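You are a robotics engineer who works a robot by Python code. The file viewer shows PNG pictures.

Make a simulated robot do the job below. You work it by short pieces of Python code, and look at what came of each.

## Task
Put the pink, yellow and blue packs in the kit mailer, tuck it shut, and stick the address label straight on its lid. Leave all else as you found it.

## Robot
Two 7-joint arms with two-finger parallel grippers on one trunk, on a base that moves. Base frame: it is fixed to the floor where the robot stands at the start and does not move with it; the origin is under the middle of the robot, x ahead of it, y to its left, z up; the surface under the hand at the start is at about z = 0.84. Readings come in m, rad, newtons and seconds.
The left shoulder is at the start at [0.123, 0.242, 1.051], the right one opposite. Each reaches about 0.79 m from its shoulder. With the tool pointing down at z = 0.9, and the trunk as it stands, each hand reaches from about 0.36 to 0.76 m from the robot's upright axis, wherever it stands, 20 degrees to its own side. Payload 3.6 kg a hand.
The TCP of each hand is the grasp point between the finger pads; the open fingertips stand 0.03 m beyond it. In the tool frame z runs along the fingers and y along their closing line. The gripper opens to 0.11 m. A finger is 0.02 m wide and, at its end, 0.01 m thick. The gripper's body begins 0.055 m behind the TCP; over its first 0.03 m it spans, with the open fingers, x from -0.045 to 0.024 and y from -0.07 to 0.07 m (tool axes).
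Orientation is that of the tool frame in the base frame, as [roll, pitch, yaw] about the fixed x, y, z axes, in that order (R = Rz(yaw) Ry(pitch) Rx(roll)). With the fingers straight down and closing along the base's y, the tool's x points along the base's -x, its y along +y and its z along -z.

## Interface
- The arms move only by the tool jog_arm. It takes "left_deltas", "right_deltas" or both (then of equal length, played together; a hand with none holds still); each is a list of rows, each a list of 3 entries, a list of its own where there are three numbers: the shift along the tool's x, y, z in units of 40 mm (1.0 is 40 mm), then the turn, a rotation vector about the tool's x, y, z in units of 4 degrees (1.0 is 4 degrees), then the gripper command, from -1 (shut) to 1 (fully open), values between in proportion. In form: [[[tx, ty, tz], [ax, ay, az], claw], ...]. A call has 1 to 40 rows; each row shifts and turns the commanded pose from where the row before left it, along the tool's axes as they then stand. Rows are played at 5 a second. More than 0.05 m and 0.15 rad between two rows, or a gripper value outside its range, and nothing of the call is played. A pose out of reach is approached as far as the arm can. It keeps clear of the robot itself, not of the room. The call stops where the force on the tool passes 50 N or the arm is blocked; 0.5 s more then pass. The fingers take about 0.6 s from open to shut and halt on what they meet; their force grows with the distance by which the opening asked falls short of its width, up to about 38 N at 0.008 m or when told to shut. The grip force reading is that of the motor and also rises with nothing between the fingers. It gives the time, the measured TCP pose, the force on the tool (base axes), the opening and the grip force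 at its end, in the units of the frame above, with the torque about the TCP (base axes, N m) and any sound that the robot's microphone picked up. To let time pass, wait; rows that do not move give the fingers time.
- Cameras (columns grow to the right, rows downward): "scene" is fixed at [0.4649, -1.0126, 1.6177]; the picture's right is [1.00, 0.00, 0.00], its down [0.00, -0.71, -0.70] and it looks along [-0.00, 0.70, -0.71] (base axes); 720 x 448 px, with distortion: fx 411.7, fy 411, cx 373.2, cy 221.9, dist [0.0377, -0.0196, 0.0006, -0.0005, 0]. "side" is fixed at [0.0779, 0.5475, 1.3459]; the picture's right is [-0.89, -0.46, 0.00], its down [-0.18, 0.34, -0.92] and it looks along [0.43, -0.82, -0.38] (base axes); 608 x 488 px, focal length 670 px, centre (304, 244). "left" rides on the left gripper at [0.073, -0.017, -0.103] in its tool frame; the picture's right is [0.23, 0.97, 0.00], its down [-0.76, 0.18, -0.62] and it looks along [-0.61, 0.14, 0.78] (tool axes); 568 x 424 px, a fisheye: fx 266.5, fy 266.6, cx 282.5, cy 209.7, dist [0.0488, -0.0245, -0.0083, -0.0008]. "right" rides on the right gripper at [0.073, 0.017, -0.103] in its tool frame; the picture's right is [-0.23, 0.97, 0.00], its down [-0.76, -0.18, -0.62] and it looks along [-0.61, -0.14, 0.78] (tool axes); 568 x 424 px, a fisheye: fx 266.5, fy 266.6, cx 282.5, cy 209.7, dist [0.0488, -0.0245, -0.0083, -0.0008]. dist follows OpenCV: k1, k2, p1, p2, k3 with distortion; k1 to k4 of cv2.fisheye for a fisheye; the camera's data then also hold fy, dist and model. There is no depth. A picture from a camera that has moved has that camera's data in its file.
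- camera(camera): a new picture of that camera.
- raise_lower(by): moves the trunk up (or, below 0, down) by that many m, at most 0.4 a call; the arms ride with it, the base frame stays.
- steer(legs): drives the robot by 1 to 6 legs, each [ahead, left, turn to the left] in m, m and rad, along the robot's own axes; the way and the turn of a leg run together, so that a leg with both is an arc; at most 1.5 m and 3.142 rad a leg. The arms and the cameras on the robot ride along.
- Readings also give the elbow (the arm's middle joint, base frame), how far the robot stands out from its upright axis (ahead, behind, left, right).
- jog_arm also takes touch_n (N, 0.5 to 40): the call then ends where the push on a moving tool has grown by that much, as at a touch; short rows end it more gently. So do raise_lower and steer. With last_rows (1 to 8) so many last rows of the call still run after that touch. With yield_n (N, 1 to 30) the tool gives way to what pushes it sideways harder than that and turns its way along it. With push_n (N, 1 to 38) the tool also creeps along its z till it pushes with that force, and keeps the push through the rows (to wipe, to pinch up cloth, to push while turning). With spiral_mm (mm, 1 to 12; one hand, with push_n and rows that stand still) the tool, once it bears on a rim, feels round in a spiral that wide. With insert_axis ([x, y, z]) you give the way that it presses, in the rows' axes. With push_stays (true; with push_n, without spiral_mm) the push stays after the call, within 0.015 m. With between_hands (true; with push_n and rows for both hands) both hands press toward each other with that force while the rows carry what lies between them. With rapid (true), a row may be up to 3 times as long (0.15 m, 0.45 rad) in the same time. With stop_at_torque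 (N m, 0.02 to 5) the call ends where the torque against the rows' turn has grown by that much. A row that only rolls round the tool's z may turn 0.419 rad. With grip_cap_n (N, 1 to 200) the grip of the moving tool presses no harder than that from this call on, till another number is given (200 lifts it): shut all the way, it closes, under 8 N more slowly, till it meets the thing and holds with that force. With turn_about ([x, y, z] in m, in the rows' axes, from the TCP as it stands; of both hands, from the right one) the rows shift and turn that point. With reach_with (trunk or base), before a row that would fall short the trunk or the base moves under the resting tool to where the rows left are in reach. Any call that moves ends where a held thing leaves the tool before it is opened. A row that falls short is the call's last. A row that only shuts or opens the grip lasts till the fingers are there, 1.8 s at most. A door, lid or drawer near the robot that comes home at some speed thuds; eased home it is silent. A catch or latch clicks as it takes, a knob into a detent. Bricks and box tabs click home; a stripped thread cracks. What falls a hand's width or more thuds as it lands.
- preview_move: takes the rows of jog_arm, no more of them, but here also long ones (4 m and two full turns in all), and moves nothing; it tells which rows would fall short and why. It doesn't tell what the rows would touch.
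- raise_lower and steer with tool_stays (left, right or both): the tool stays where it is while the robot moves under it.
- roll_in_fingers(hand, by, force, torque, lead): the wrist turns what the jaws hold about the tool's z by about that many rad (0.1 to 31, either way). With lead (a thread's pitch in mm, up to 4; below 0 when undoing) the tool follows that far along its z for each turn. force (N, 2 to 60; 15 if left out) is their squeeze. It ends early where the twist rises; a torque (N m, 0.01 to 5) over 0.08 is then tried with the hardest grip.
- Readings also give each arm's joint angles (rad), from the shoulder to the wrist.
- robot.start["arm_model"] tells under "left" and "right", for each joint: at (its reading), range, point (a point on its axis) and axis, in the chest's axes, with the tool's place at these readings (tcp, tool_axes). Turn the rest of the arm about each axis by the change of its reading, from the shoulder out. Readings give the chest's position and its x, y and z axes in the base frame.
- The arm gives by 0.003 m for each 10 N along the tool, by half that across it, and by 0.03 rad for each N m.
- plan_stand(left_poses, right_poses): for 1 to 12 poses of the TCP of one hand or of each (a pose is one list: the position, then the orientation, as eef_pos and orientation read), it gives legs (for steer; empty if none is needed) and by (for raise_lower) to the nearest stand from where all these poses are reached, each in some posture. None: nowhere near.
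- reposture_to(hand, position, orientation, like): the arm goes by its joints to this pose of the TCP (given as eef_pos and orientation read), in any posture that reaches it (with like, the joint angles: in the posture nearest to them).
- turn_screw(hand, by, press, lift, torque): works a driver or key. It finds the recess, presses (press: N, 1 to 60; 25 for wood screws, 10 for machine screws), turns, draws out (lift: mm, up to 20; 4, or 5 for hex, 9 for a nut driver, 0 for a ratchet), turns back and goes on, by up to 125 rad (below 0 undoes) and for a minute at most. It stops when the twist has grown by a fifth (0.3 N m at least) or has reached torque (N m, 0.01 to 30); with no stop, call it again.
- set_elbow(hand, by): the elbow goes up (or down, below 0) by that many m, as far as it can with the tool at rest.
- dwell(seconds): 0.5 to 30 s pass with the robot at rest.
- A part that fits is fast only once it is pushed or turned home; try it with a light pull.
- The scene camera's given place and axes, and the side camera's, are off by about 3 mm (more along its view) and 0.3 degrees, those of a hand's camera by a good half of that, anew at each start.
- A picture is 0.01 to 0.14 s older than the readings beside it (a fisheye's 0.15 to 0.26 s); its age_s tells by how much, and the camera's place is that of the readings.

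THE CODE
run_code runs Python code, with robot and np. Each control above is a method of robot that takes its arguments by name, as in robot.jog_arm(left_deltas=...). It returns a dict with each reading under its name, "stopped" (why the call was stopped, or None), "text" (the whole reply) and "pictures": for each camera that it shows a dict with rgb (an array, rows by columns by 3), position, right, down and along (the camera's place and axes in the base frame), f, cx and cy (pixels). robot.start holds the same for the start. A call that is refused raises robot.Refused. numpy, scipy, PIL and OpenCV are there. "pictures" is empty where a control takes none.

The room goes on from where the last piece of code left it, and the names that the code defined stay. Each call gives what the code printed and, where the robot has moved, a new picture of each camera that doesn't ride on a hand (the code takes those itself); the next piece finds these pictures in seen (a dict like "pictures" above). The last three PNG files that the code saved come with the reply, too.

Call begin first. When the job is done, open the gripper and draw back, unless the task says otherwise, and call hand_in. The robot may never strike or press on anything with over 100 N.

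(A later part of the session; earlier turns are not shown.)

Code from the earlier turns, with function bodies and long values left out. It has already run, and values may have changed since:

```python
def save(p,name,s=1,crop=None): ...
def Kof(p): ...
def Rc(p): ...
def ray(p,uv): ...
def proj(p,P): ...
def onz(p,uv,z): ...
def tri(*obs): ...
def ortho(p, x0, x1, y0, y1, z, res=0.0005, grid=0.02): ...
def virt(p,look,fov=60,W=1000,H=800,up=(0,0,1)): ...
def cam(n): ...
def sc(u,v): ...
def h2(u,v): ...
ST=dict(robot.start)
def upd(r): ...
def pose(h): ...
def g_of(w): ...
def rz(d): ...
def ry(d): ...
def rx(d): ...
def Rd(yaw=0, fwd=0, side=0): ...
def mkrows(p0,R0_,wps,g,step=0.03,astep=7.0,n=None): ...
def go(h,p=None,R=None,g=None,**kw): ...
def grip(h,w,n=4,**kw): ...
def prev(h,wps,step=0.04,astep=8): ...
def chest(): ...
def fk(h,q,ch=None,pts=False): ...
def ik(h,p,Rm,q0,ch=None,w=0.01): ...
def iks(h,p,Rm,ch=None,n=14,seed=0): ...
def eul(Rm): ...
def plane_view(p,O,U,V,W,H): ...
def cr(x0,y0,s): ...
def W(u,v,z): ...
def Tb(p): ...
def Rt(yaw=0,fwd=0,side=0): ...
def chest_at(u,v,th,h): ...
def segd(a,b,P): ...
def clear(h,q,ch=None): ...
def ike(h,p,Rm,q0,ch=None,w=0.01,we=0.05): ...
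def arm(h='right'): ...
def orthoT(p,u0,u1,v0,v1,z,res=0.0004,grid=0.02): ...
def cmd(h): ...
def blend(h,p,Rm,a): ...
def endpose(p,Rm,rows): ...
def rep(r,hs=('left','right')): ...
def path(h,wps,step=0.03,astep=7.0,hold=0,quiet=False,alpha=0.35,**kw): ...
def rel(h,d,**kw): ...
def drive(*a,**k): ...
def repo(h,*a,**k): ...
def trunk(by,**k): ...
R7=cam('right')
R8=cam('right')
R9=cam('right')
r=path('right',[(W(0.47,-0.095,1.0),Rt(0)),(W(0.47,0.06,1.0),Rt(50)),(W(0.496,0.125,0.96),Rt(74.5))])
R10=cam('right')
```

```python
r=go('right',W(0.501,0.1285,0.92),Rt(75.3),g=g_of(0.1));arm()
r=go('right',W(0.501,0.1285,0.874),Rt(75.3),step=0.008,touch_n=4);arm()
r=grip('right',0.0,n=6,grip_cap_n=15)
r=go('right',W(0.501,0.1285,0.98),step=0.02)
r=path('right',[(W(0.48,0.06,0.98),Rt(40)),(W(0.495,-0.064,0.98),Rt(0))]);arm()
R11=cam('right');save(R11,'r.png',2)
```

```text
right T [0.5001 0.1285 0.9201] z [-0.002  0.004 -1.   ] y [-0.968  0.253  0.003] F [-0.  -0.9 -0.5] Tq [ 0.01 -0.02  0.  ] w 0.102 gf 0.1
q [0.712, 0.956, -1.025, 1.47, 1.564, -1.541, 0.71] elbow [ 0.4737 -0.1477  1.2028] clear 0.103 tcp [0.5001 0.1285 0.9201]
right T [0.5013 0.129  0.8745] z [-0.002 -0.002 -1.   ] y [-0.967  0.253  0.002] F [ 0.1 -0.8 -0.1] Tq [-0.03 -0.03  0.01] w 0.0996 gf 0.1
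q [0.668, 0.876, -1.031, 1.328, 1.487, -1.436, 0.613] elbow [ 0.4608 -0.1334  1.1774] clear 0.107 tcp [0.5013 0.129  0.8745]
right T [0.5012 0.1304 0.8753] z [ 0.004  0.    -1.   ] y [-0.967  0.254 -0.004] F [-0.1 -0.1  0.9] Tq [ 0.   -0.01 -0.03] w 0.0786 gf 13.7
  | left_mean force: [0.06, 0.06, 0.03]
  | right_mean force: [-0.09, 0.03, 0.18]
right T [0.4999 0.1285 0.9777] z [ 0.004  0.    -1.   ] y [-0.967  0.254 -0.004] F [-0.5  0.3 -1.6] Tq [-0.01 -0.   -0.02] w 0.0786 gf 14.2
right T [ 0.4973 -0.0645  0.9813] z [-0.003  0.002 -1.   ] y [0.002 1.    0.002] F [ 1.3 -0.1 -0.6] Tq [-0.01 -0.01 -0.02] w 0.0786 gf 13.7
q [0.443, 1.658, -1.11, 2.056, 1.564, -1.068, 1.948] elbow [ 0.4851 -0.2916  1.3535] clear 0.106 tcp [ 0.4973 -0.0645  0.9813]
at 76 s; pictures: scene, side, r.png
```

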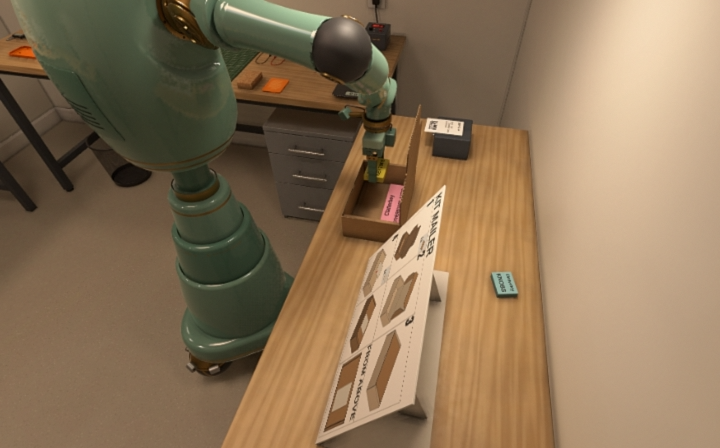

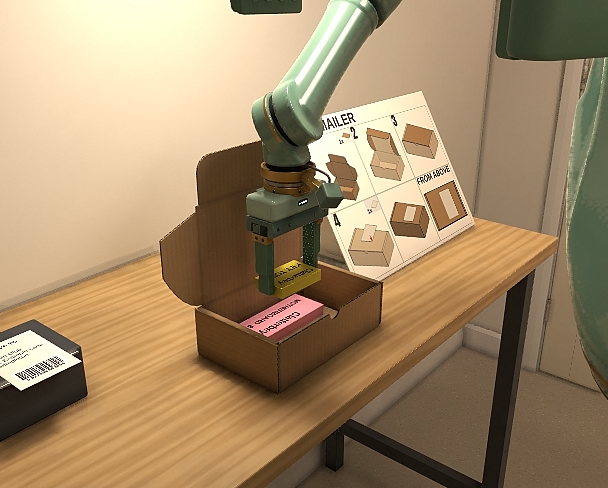

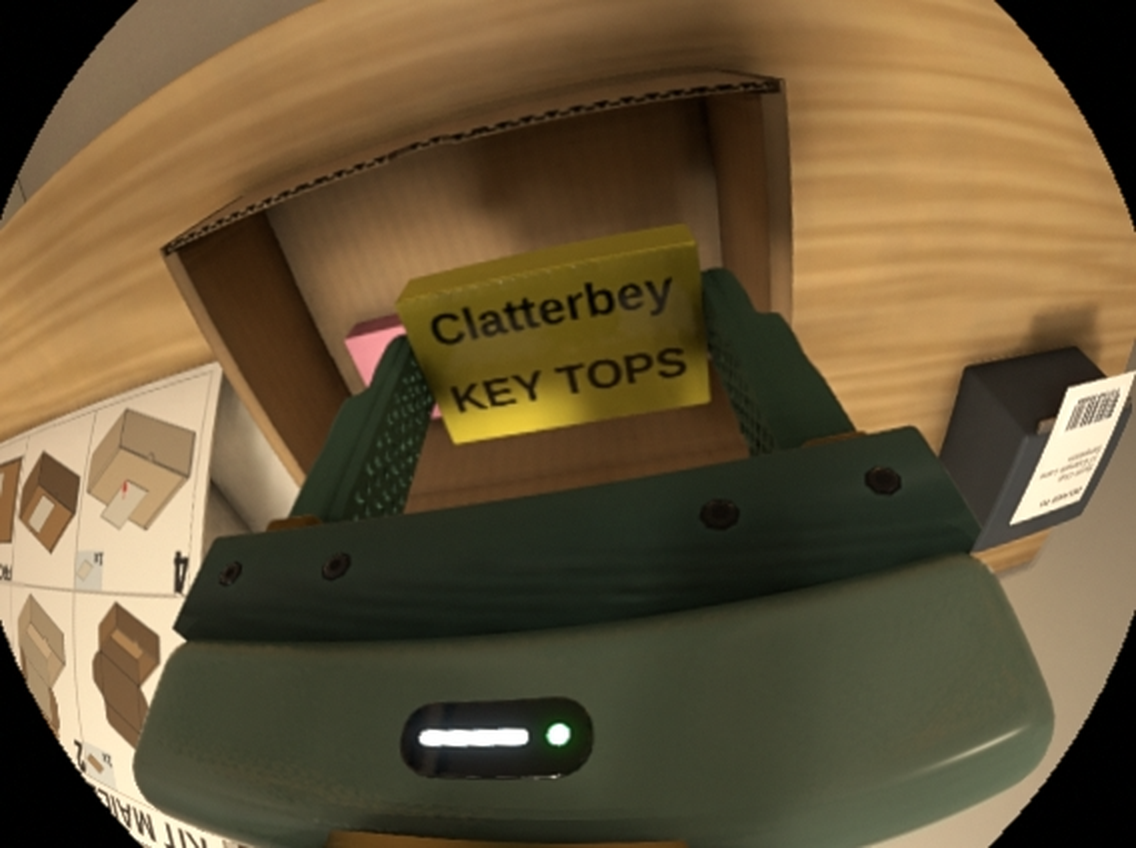

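```python
print(Tb(onz(R11,h2(454,442),0.9813-0.035+0.02)),Tb(onz(R11,h2(397,301),0.9813-0.035+0.02)),Tb(onz(R11,h2(710,402),0.9813-0.035+0.02)))
r=go('right',W(0.495,-0.062,0.91),Rt(0),step=0.015)
r=go('right',W(0.495,-0.062,0.872),Rt(0),step=0.003,touch_n=2.5)
if pose('right')[0][2]<0.881:
    r=grip('right',0.086,n=4)
    r=go('right',W(0.495,-0.062,0.99),step=0.02)
R12=cam('right');save(R12,'r.png',2)
save(orthoT(R12,0.42,0.62,-0.24,0.05,0.862,res=0.0003),'o.png')
```

```text
[ 0.5154 -0.1041  0.9663] [ 0.4689 -0.1024  0.9663] [ 0.5179 -0.0299  0.9663]
right T [ 0.4975 -0.0626  0.9094] z [ 0.     0.002 -1.   ] y [0.002 1.    0.002] F [-0.2 -0.1 -0.9] Tq [0.01 0.   0.02] w 0.0786 gf 14.2
right T [ 0.4946 -0.0611  0.8763] z [-0.    -0.001 -1.   ] y [ 0.002  1.    -0.001] F [0.2 0.6 0.3] Tq [-0.02 -0.06  0.03] w 0.0786 gf 13.7
  STOPPED: stopped in row 13 (right hand): the force on the tool changed by as much as was asked; the commanded pose now lies on the row's line, as far along as the tool got
right T [ 0.4952 -0.0611  0.8772] z [-0.    -0.001 -1.   ] y [ 0.002  1.    -0.001] F [-0.5 -0.2  0. ] Tq [0.   0.03 0.03] w 0.0863 gf 0.1
  | left_mean force: [-0.12, -0.1, 0.15]
  | right_mean force: [0.18, -0.01, 0.17]
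right T [ 0.4947 -0.0616  0.9915] z [ 0.     0.002 -1.   ] y [0.002 1.    0.002] F [0.6 0.2 0.2] Tq [0.01 0.01 0.  ] w 0.0863 gf 0.0
at 83 s; pictures: scene, side, r.png, o.png
```

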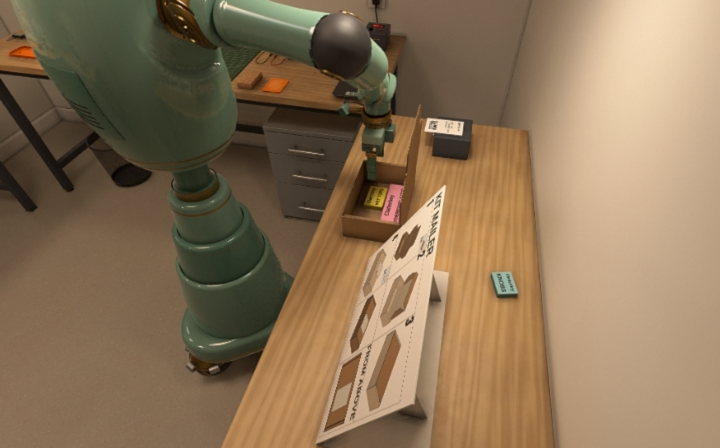

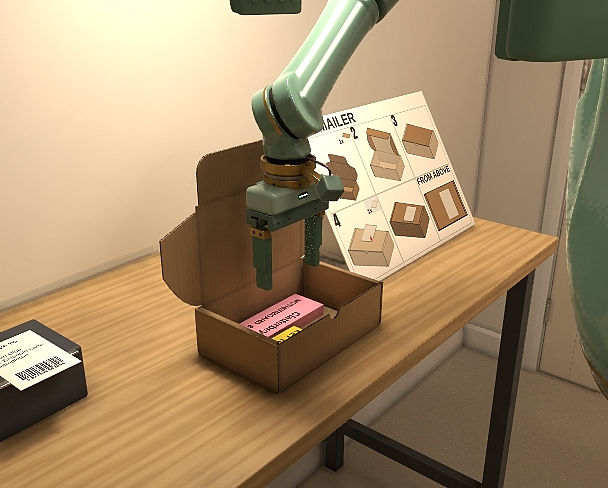

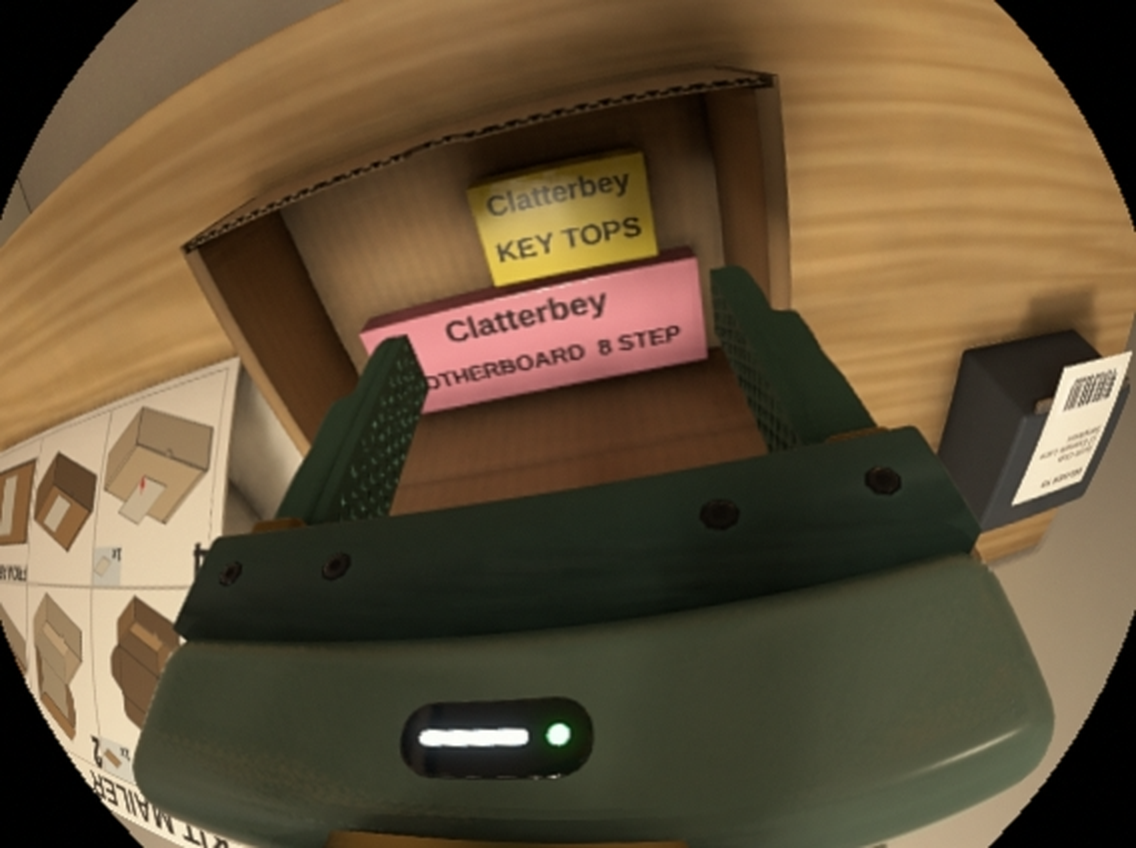

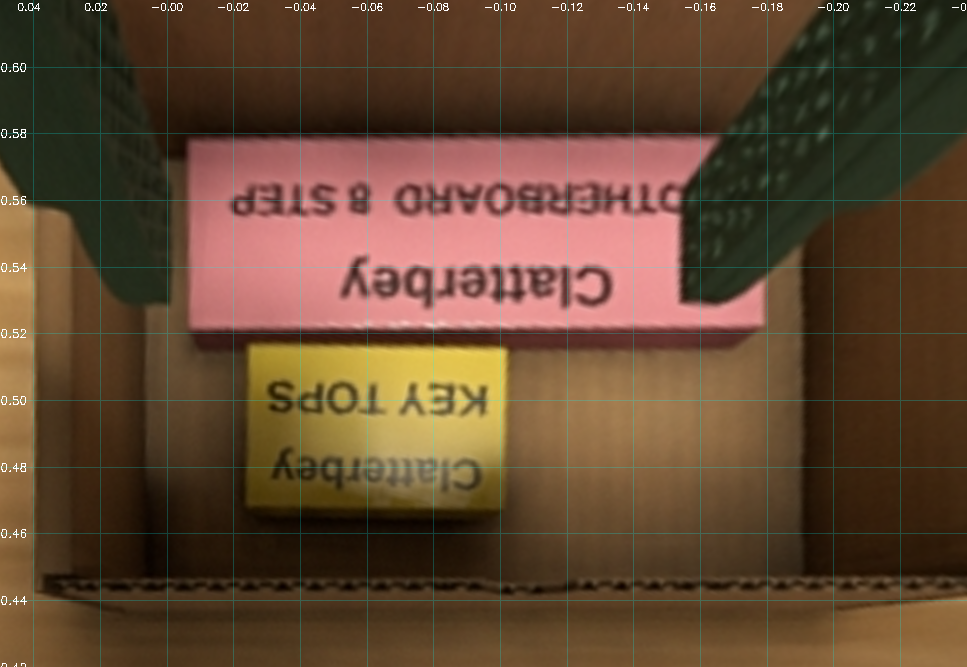

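```python
r=go('right',W(0.495,-0.09,1.15),Rt(0))
r=go('right',W(0.5,-0.1,1.2),Rt(0))
r=drive(0.16,-0.10,65)
r=path('right',[(W(0.83,-0.25,1.19),Rt(15)),(W(0.836,-0.284,1.0),Rt(15))]);arm()
R13=cam('right');save(R13,'r.png',2)
save(orthoT(R13,0.68,0.92,-0.38,-0.18,0.856,res=0.00025),'o.png')
```

```text
right T [ 0.4931 -0.0924  1.1503] z [-0.    -0.001 -1.   ] y [ 0.002  1.    -0.001] F [-0.3  0.1  0.6] Tq [ 0.01  0.02 -0.01] w 0.0863 gf 0.1
right T [ 0.4989 -0.0997  1.2014] z [ 0.     0.002 -1.   ] y [0.002 1.    0.002] F [ 0.   0.  -0.2] Tq [ 0.02 -0.02 -0.02] w 0.0863 gf 0.1
left T [0.2444 0.4117 1.3616] z [-0.005  0.001 -1.   ] y [-0.907  0.422  0.006] F [ 0.7 -0.4 -0.7] Tq [0.   0.04 0.01] w 0.1096 gf 0.1
right T [ 0.694  -0.1061  1.2002] z [-0.002 -0.001 -1.   ] y [ 0.001  1.    -0.001] F [ 1.4 -0.4  0. ] Tq [-0.    0.01 -0.04] w 0.0863 gf 0.1
base [ 0.158  -0.1033  0.    ] 65.31318760862732
right T [ 0.8349 -0.2815  0.9994] z [ 0.     0.004 -1.   ] y [-0.259  0.966  0.004] F [0.5 0.1 0.3] Tq [ 0.02 -0.01 -0.01] w 0.0863 gf 0.1
q [1.065, 1.918, -1.862, 1.478, 2.166, -0.935, 0.511] elbow [ 0.6374 -0.3647  1.3814] clear 0.172 tcp [ 0.8349 -0.2815  0.9994]
at 91 s; pictures: scene, side, r.png, o.png
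```

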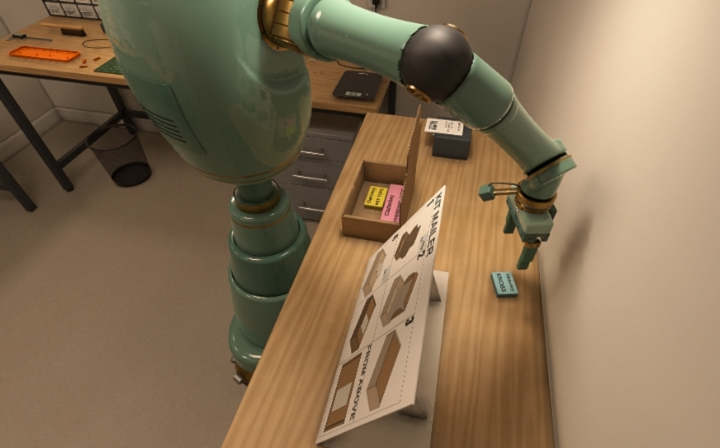

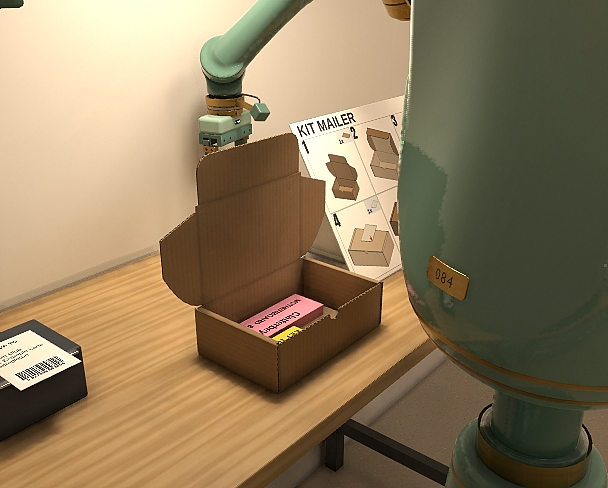

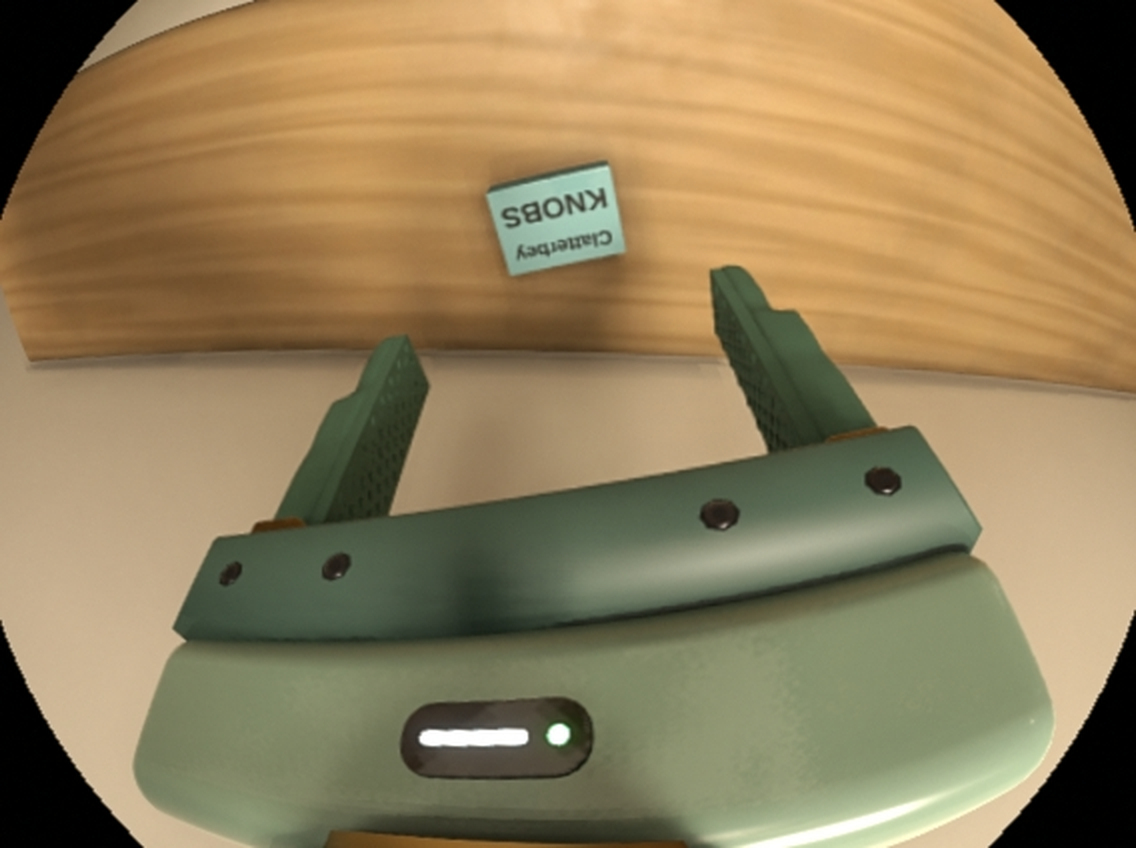

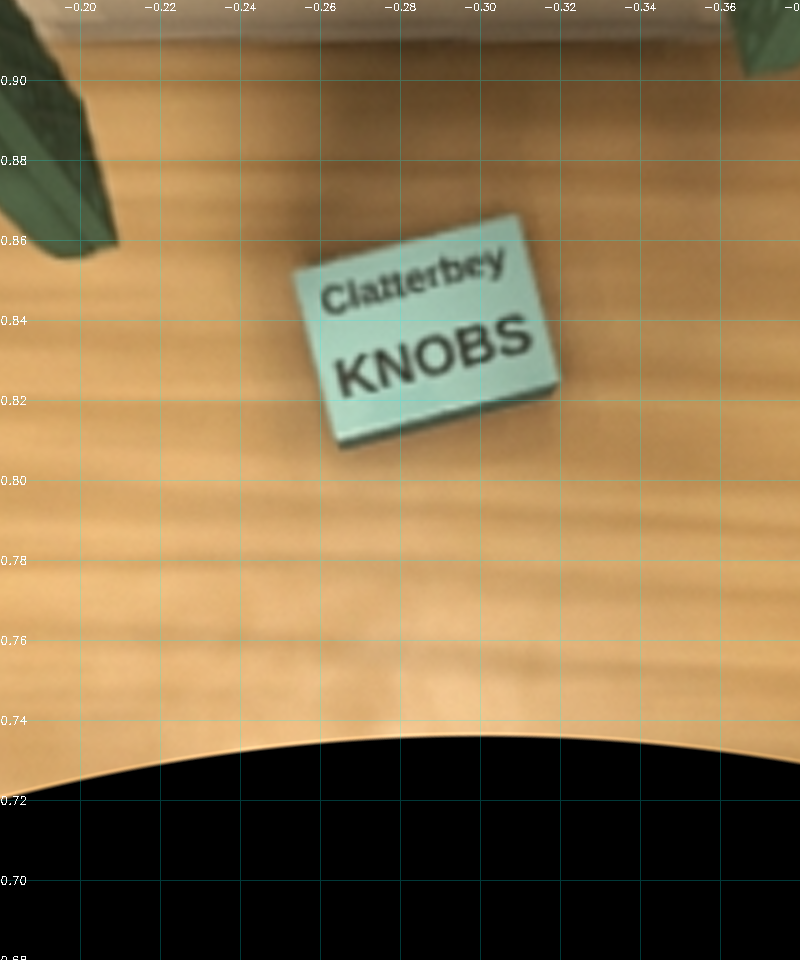

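```python
r=go('right',W(0.838,-0.286,0.92),Rt(14.3),g=g_of(0.08),step=0.01,touch_n=5);arm()
if not r['stopped'] and clear('right',ST['right_joint angles'])>0.095:
    r=go('right',W(0.838,-0.286,0.8735),Rt(14.3),step=0.006,touch_n=4);arm()
    if not r['stopped']:
        r=grip('right',0.0,n=6,grip_cap_n=15)
save(cam('right'),'r.png',1.5)
```

```text
right T [ 0.8377 -0.2866  0.9211] z [ 0.003 -0.002 -1.   ] y [-0.248  0.969 -0.003] F [ 1.   0.1 -0.2] Tq [ 0.01 -0.02  0.03] w 0.0802 gf 0.0
q [1.079, 1.698, -2.145, 1.281, 2.353, -0.674, 0.286] elbow [ 0.6665 -0.323   1.3412] clear 0.133 tcp [ 0.8377 -0.2866  0.9211]
right T [ 0.8381 -0.285   0.8723] z [ 0.003 -0.002 -1.   ] y [-0.248  0.969 -0.003] F [-0.1 -0.8  0.3] Tq [0. 0. 0.] w 0.0802 gf 0.1
q [0.977, 1.506, -2.281, 1.115, 2.756, -0.543, -0.028] elbow [ 0.6792 -0.2851  1.3076] clear 0.115 tcp [ 0.8381 -0.285   0.8723]
right T [ 0.8378 -0.2849  0.8724] z [ 0.002 -0.004 -1.   ] y [-0.248  0.969 -0.005] F [ 0.5  0.2 -0.2] Tq [0. 0. 0.] w 0.0585 gf 13.6
  | left_mean force: [0.01, 0.18, 0.04]
  | right_mean force: [-0.12, 0.04, 0.08]
at 100 s; pictures: scene, side, r.png
```

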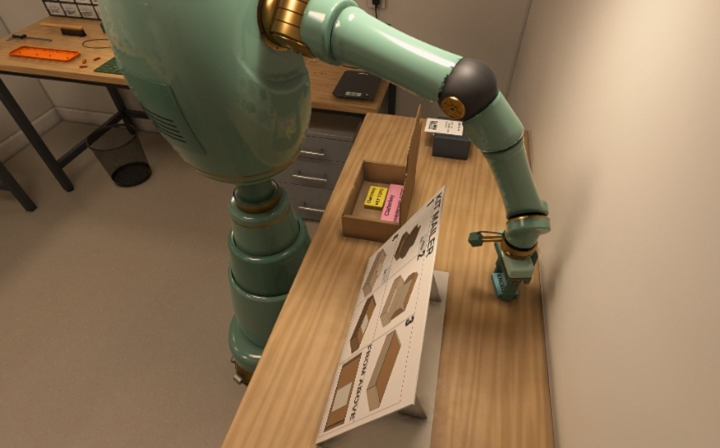

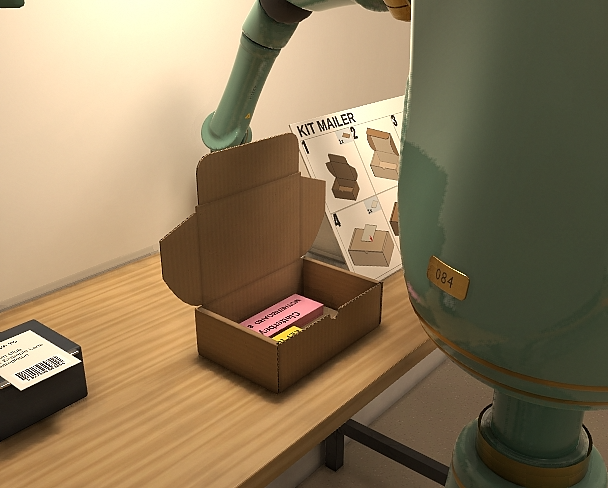

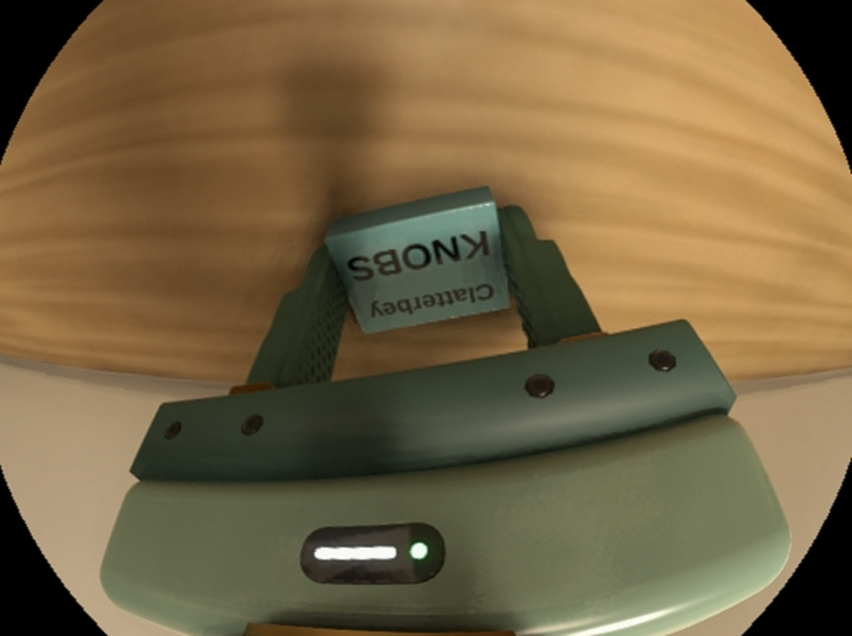

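```python
r=go('right',W(0.836,-0.283,0.95),step=0.015)
r=path('right',[(W(0.83,-0.27,1.2),None),(W(0.70,-0.15,1.2),Rt(0))]);arm()
r=drive(-0.03,-0.10,65)
r=path('right',[(W(0.495,-0.1465,1.18),Rt(0)),(W(0.495,-0.1465,0.97),Rt(0))]);arm()
R14=cam('right');save(R14,'r.png',2)
zb=pose('right')[0][2]-0.0324+0.016
print(pose('right')[0][2],zb)
save(orthoT(R14,0.42,0.62,-0.24,0.05,0.862,res=0.0003),'o.png')
```

```text
right T [ 0.8367 -0.2824  0.9491] z [ 0.002 -0.004 -1.   ] y [-0.248  0.969 -0.005] F [-0.7 -0.6 -0.7] Tq [-0.    0.02 -0.01] w 0.0585 gf 14.2
right T [ 0.7013 -0.152   1.1992] z [ 0.001  0.006 -1.   ] y [-0.001  1.     0.006] F [0.3 0.1 0.3] Tq [ 0.02  0.   -0.02] w 0.0585 gf 13.8
q [0.632, 2.379, -0.998, 2.253, 2.328, -1.197, 1.417] elbow [ 0.561  -0.3637  1.5301] clear 0.287 tcp [ 0.7013 -0.152   1.1992]
left T [0.0575 0.416  1.3614] z [ 0.001  0.003 -1.   ] y [-0.905  0.426  0.001] F [-0.4 -0.6  0.5] Tq [-0.01  0.01  0.01] w 0.1096 gf 0.0
right T [ 0.5117 -0.1518  1.2009] z [ 0.     0.007 -1.   ] y [0.004 1.    0.007] F [ 0.  -0.1 -0.7] Tq [ 0.   -0.02 -0.02] w 0.0585 gf 14.2
base [-0.0317 -0.0978  0.    ] 64.68293403398341
right T [ 0.496  -0.1476  0.9704] z [ 0.001 -0.003 -1.   ] y [ 0.003  1.    -0.003] F [-0.3 -0.1  0.1] Tq [ 0.03  0.01 -0.01] w 0.0585 gf 13.9
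q [0.428, 1.822, -1.347, 2.11, 1.412, -0.756, 1.831] elbow [ 0.4768 -0.3132  1.3983] clear 0.100 tcp [ 0.496  -0.1476  0.9704]
0.9704 0.9540000000000001
at 110 s; pictures: scene, side, r.png, o.png
```

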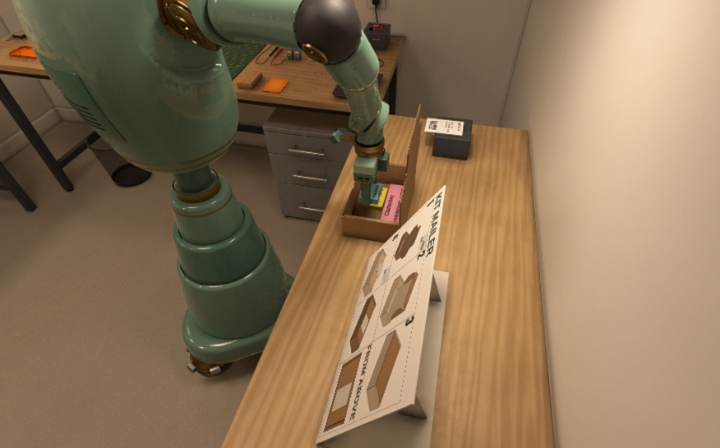

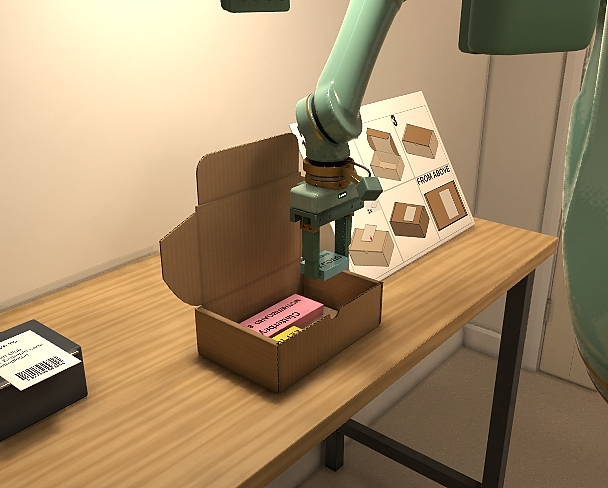

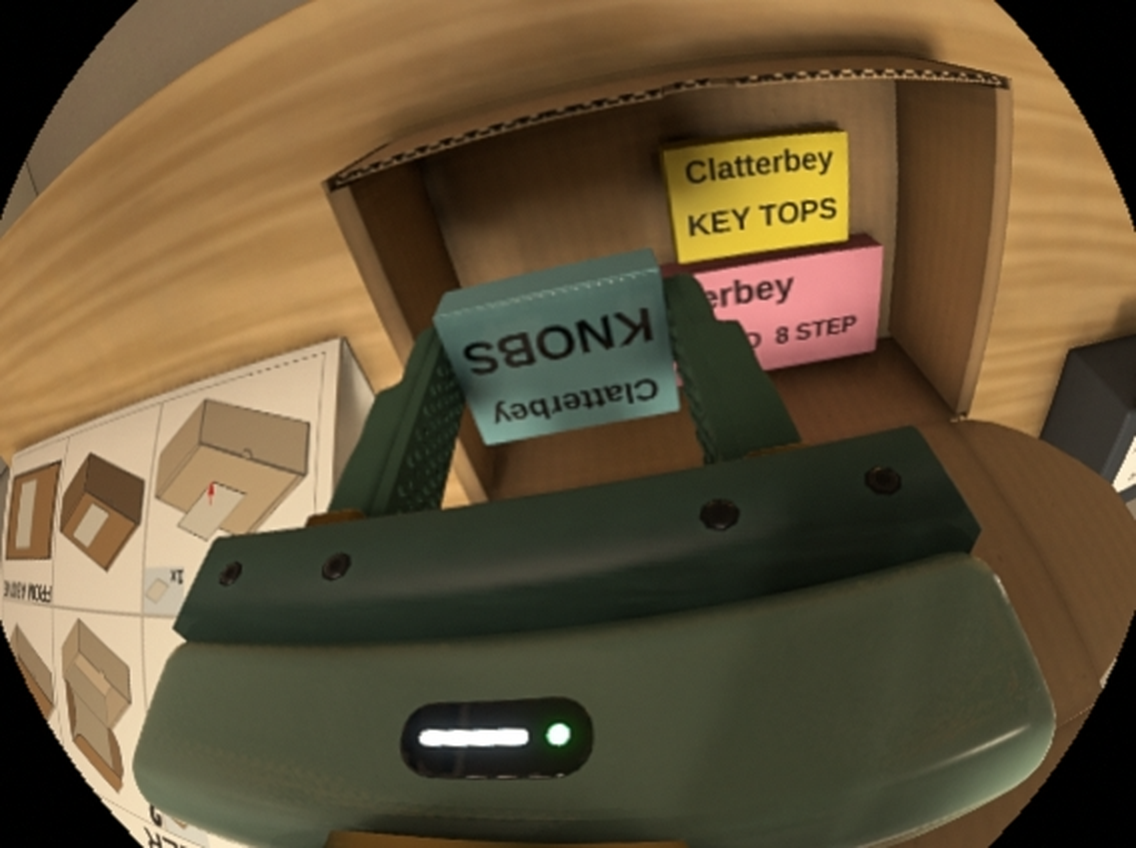

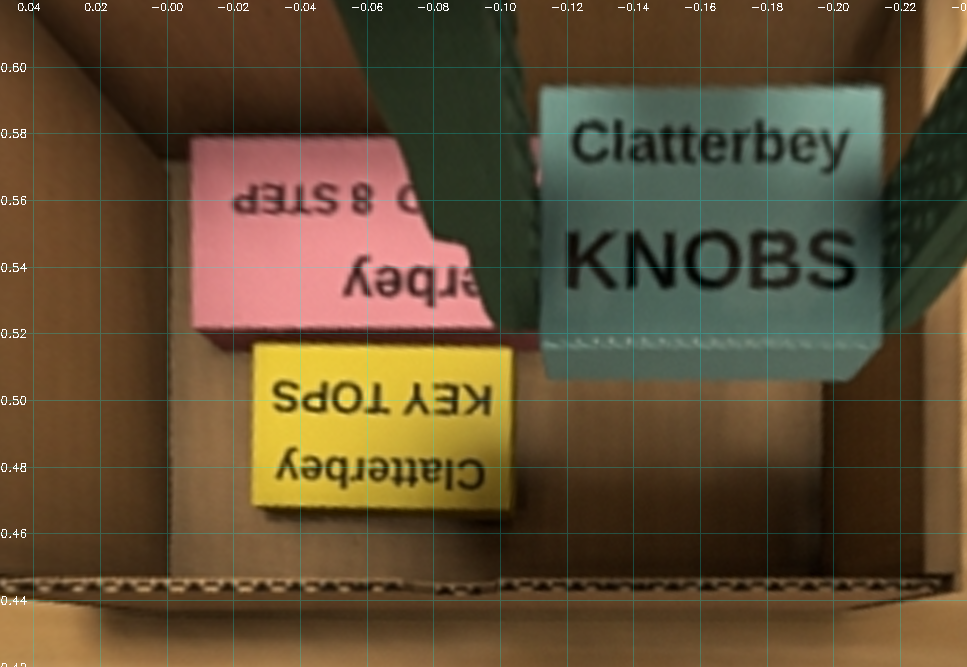

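```python
r=go('right',W(0.4935,-0.147,0.905),Rt(0),step=0.01,touch_n=3)
if not r['stopped']:
    r=go('right',W(0.4935,-0.147,0.87),Rt(0),step=0.003,touch_n=2.5)
if pose('right')[0][2]<0.88:
    r=grip('right',0.0645,n=4)
    r=go('right',W(0.4935,-0.146,0.97),step=0.015)
    r=go('right',W(0.46,-0.1,1.06),Rt(0),g=1)
R15=cam('right');save(R15,'r.png',2)
save(orthoT(R15,0.42,0.62,-0.24,0.05,0.862,res=0.0003),'o.png')
```

```text
right T [ 0.4931 -0.1463  0.9038] z [-0.    -0.003 -1.   ] y [ 0.003  1.    -0.003] F [-0.4 -0.3 -1. ] Tq [ 0.01 -0.02  0.02] w 0.0585 gf 13.7
right T [ 0.492  -0.1455  0.875 ] z [-0.    -0.004 -1.   ] y [ 0.003  1.    -0.004] F [-0.2 -0.8  1.1] Tq [-0.    0.02  0.  ] w 0.0585 gf 13.9
  STOPPED: stopped in row 12 (right hand): the force on the tool changed by as much as was asked; the commanded pose now lies on the row's line, as far along as the tool got
right T [ 0.4921 -0.146   0.8749] z [ 0.002 -0.003 -1.   ] y [-0.004  1.    -0.003] F [ 0.5 -0.6  0.2] Tq [0.03 0.03 0.01] w 0.0648 gf 0.0
  | left_mean force: [0.11, -0.09, 0.1]
  | right_mean force: [-0.29, -0.08, 0.28]
right T [ 0.4946 -0.1454  0.9703] z [ 0.002 -0.003 -1.   ] y [-0.004  1.    -0.003] F [ 0.3 -1.  -1.1] Tq [-0.   -0.04  0.01] w 0.0648 gf 0.1
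right T [ 0.4613 -0.1035  1.0603] z [ 0.     0.003 -1.   ] y [0.004 1.    0.003] F [ 0.8  0.3 -1.7] Tq [-0.02  0.03  0.  ] w 0.1099 gf 0.1
at 120 s; pictures: scene, side, r.png, o.png
```

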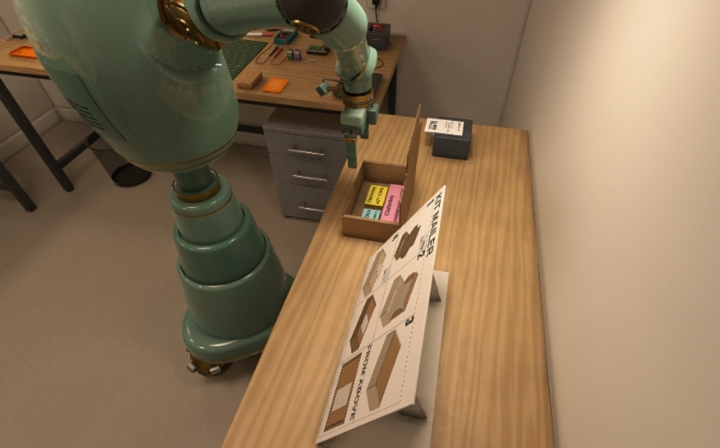

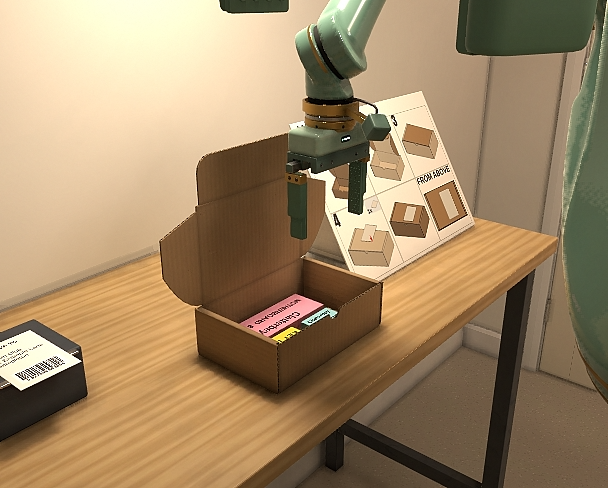

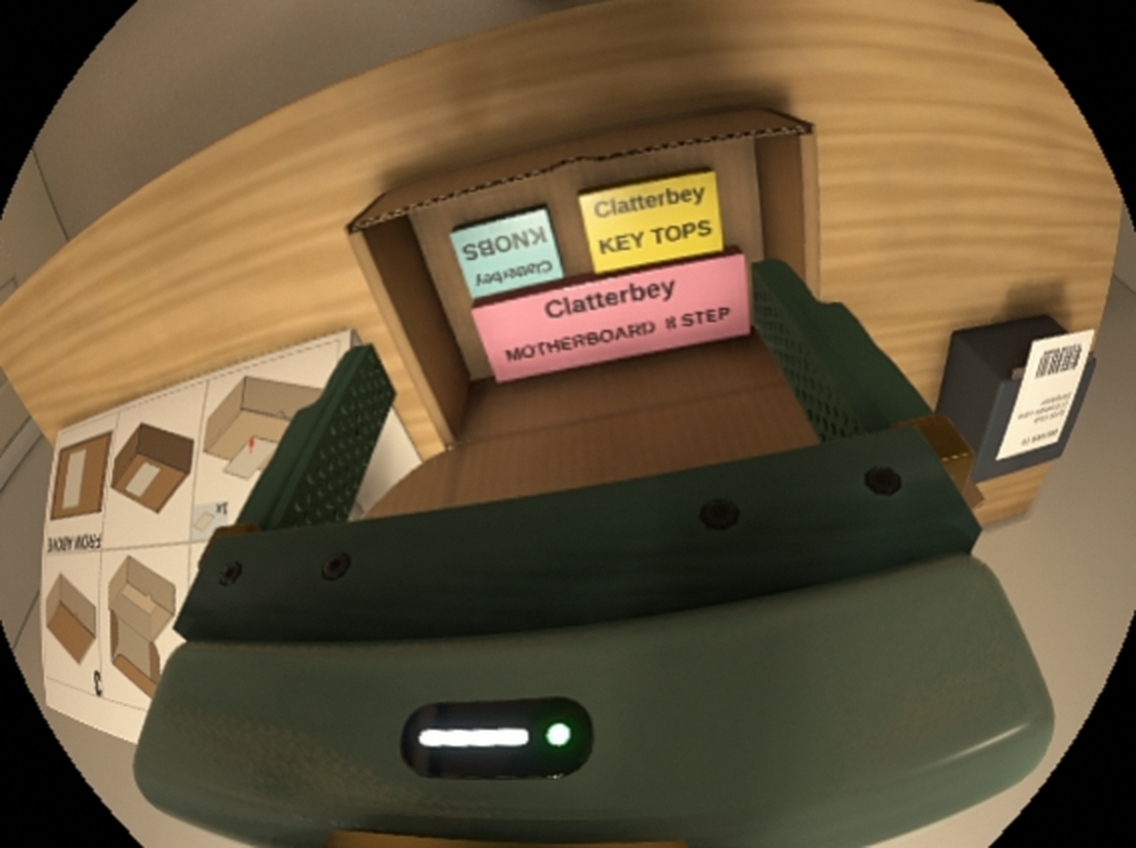

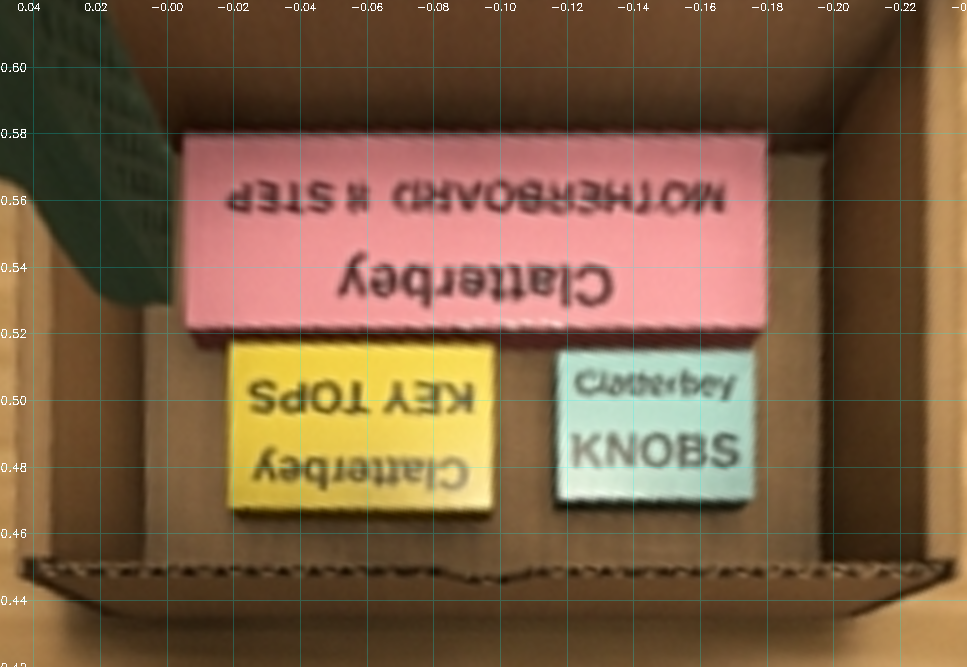

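```python
r=go('right',W(0.42,-0.1,1.25),Rt(30))
r=drive(0.04,-0.095,0)
r=go('right',W(0.42,-0.36,1.3),Rt(0));arm()
r=trunk(-0.12);print(ST['chest position'],ST['trunk travel left (down, up)']);arm();arm('left')
for p in [(0.607,0.07,1.01),(0.555,-0.005,1.01)]:
    _=iks('left',W(*p),Rt(90,-55),n=8);print()
```

```text
right T [ 0.4224 -0.1017  1.2507] z [-0.     0.001 -1.   ] y [-0.503  0.864  0.001] F [ 0.   0.  -0.2] Tq [-0.03  0.    0.02] w 0.1099 gf 0.1
left T [0.5467 0.0439 1.3624] z [ 0.001  0.001 -1.   ] y [0.004 1.    0.001] F [ 0.  -0.6  0.8] Tq [-0.01 -0.04 -0.01] w 0.1096 gf 0.0
right T [ 0.2314 -0.5038  1.2507] z [ 0.002  0.002 -1.   ] y [0.573 0.819 0.003] F [-0.6 -0.   0.3] Tq [0.01 0.01 0.02] w 0.1099 gf 0.1
base [ 0.0404 -0.0952  0.    ] -0.004001036286535253
right T [ 0.4209 -0.3608  1.2999] z [ 0.001 -0.007 -1.   ] y [-0.005  1.    -0.007] F [ 0.   0.3 -0.5] Tq [ 0.03 -0.    0.02] w 0.1099 gf 0.1
q [-0.44, 2.351, 0.67, 2.007, 2.676, -1.592, 1.264] elbow [ 0.2048 -0.5461  1.5414] clear 0.434 tcp [ 0.4209 -0.3608  1.2999]
left T [0.5461 0.0435 1.2427] z [ 0.003  0.001 -1.   ] y [0.002 1.    0.001] F [-0.5  0.5  0.2] Tq [-0.02 -0.02  0.  ] w 0.1096 gf 0.0
right T [ 0.419  -0.3597  1.1809] z [ 0.001 -0.007 -1.   ] y [-0.005  1.    -0.007] F [0.2 0.2 0.5] Tq [-0.03  0.    0.06] w 0.1099 gf 0.1
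[0.0605, -0.1117, 1.2275] [-0.341, 0.422]
q [-0.14, 2.522, 0.389, 2.098, 2.779, -1.356, 1.037] elbow [ 0.1926 -0.51    1.4696] clear 0.340 tcp [ 0.419  -0.3597  1.1809]
q [2.311, 0.433, -1.871, 1.386, 2.808, -2.044, 1.58] elbow [0.3483 0.2506 1.3899] clear 0.314 tcp [0.5461 0.0435 1.2427]
[ 1.26  0.72 -1.18  1.24 -1.39  1.41 -1.7 ] margin 1.12 elbow [0.4  0.25 1.13]
[ 0.92  0.43 -0.38  1.24  2.18 -1.97  2.6 ] margin 0.40 elbow [0.38 0.19 1.05]
[ 1.19  0.69 -1.05  1.24  2.48 -1.47  2.3 ] margin 0.38 elbow [0.4  0.25 1.12]
[ 1.89 -0.28  2.35  1.24 -0.67 -2.12  1.4 ] margin 0.12 elbow [ 0.41 -0.01  1.27]

[ 1.23  0.74 -1.24  1.58 -1.43  1.13 -1.35] margin 0.94 elbow [0.39 0.26 1.12]
[ 1.29  0.75 -1.33  1.58  2.38 -1.08  2.36] margin 0.49 elbow [0.4  0.26 1.14]
[ 0.85  0.5  -0.6   1.58  2.08 -1.64  2.7 ] margin 0.31 elbow [0.36 0.21 1.03]
at 131 s; pictures: scene, side
```

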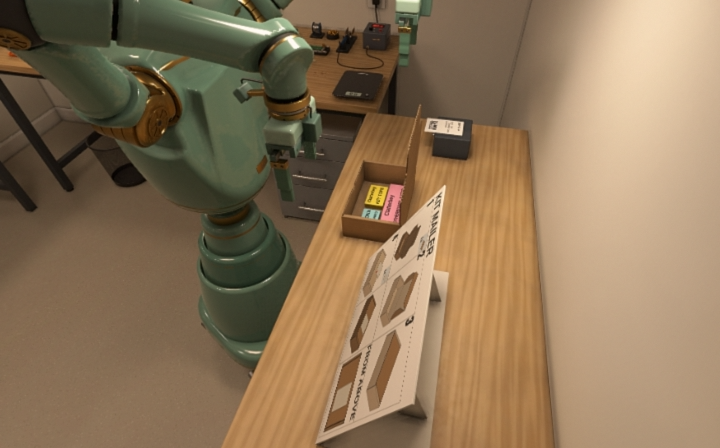

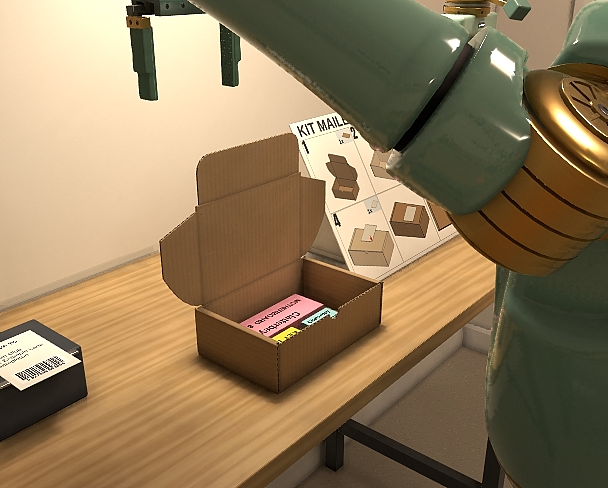

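```python
r=go('left',W(0.44,0.22,1.27),Rt(0),g=-1)
sol=iks('left',W(0.5,0.2,1.24),Rt(90,-55),n=6)
r=repo('left',W(0.5,0.2,1.24),Rt(90,-55),[1.6,0.75,-1.2,1.5,-1.39,1.6,-1.7])
r=go('right',W(0.47,-0.14,1.2),Rt(0,8));arm()
R16=cam('right');save(R16,'r.png',2)
L2=cam('left');save(L2,'l.png',2)
```

```text
off target by [ 0.0491 -0.0731 -0.0109]
left T [0.4891 0.1469 1.2591] z [ 0.006  0.001 -1.   ] y [-0.004  1.     0.001] F [-0.2 -0.1  0.6] Tq [-0.04 -0.02 -0.01] w 0.0 gf 29.8
  | left hand out of reach, approached as far as the arm can: row 5 (row 5: joint 5 at its end (1 is at the shoulder); short by 0.029 m and 0.017 rad)
[ 1.63  1.19 -1.1   1.57 -1.32  1.86 -1.6 ] margin 0.94 elbow [0.33 0.36 1.23]
left T [0.5009 0.2001 1.239 ] z [-0.001 -0.822 -0.569] y [-1.    -0.001  0.003] F [-0.3 -0.3  0.4] Tq [ 0.    0.   -0.02] w 0.0 gf 29.2
[1.63, 1.19, -1.107, 1.573, -1.304, 1.848, -1.602]
  off target by [-0.0125 -0.0696 -0.0054]
right T [ 0.4575 -0.2096  1.1946] z [ 0.1    0.004 -0.995] y [0.003 1.    0.005] F [ 0.6 -0.2  0.1] Tq [-0.    0.01  0.  ] w 0.1099 gf 0.1
  | right hand out of reach, approached as far as the arm can: row 6 (row 6: joint 2 at its end (1 is at the shoulder); short by 0.016 m and 0.0 rad)
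q [-1.044, 2.56, 1.611, 1.922, 2.583, -2.056, 2.058] elbow [ 0.3567 -0.4856  1.3353] clear 0.302 tcp [ 0.4575 -0.2096  1.1946]
at 140 s; pictures: scene, side, r.png, l.png
```

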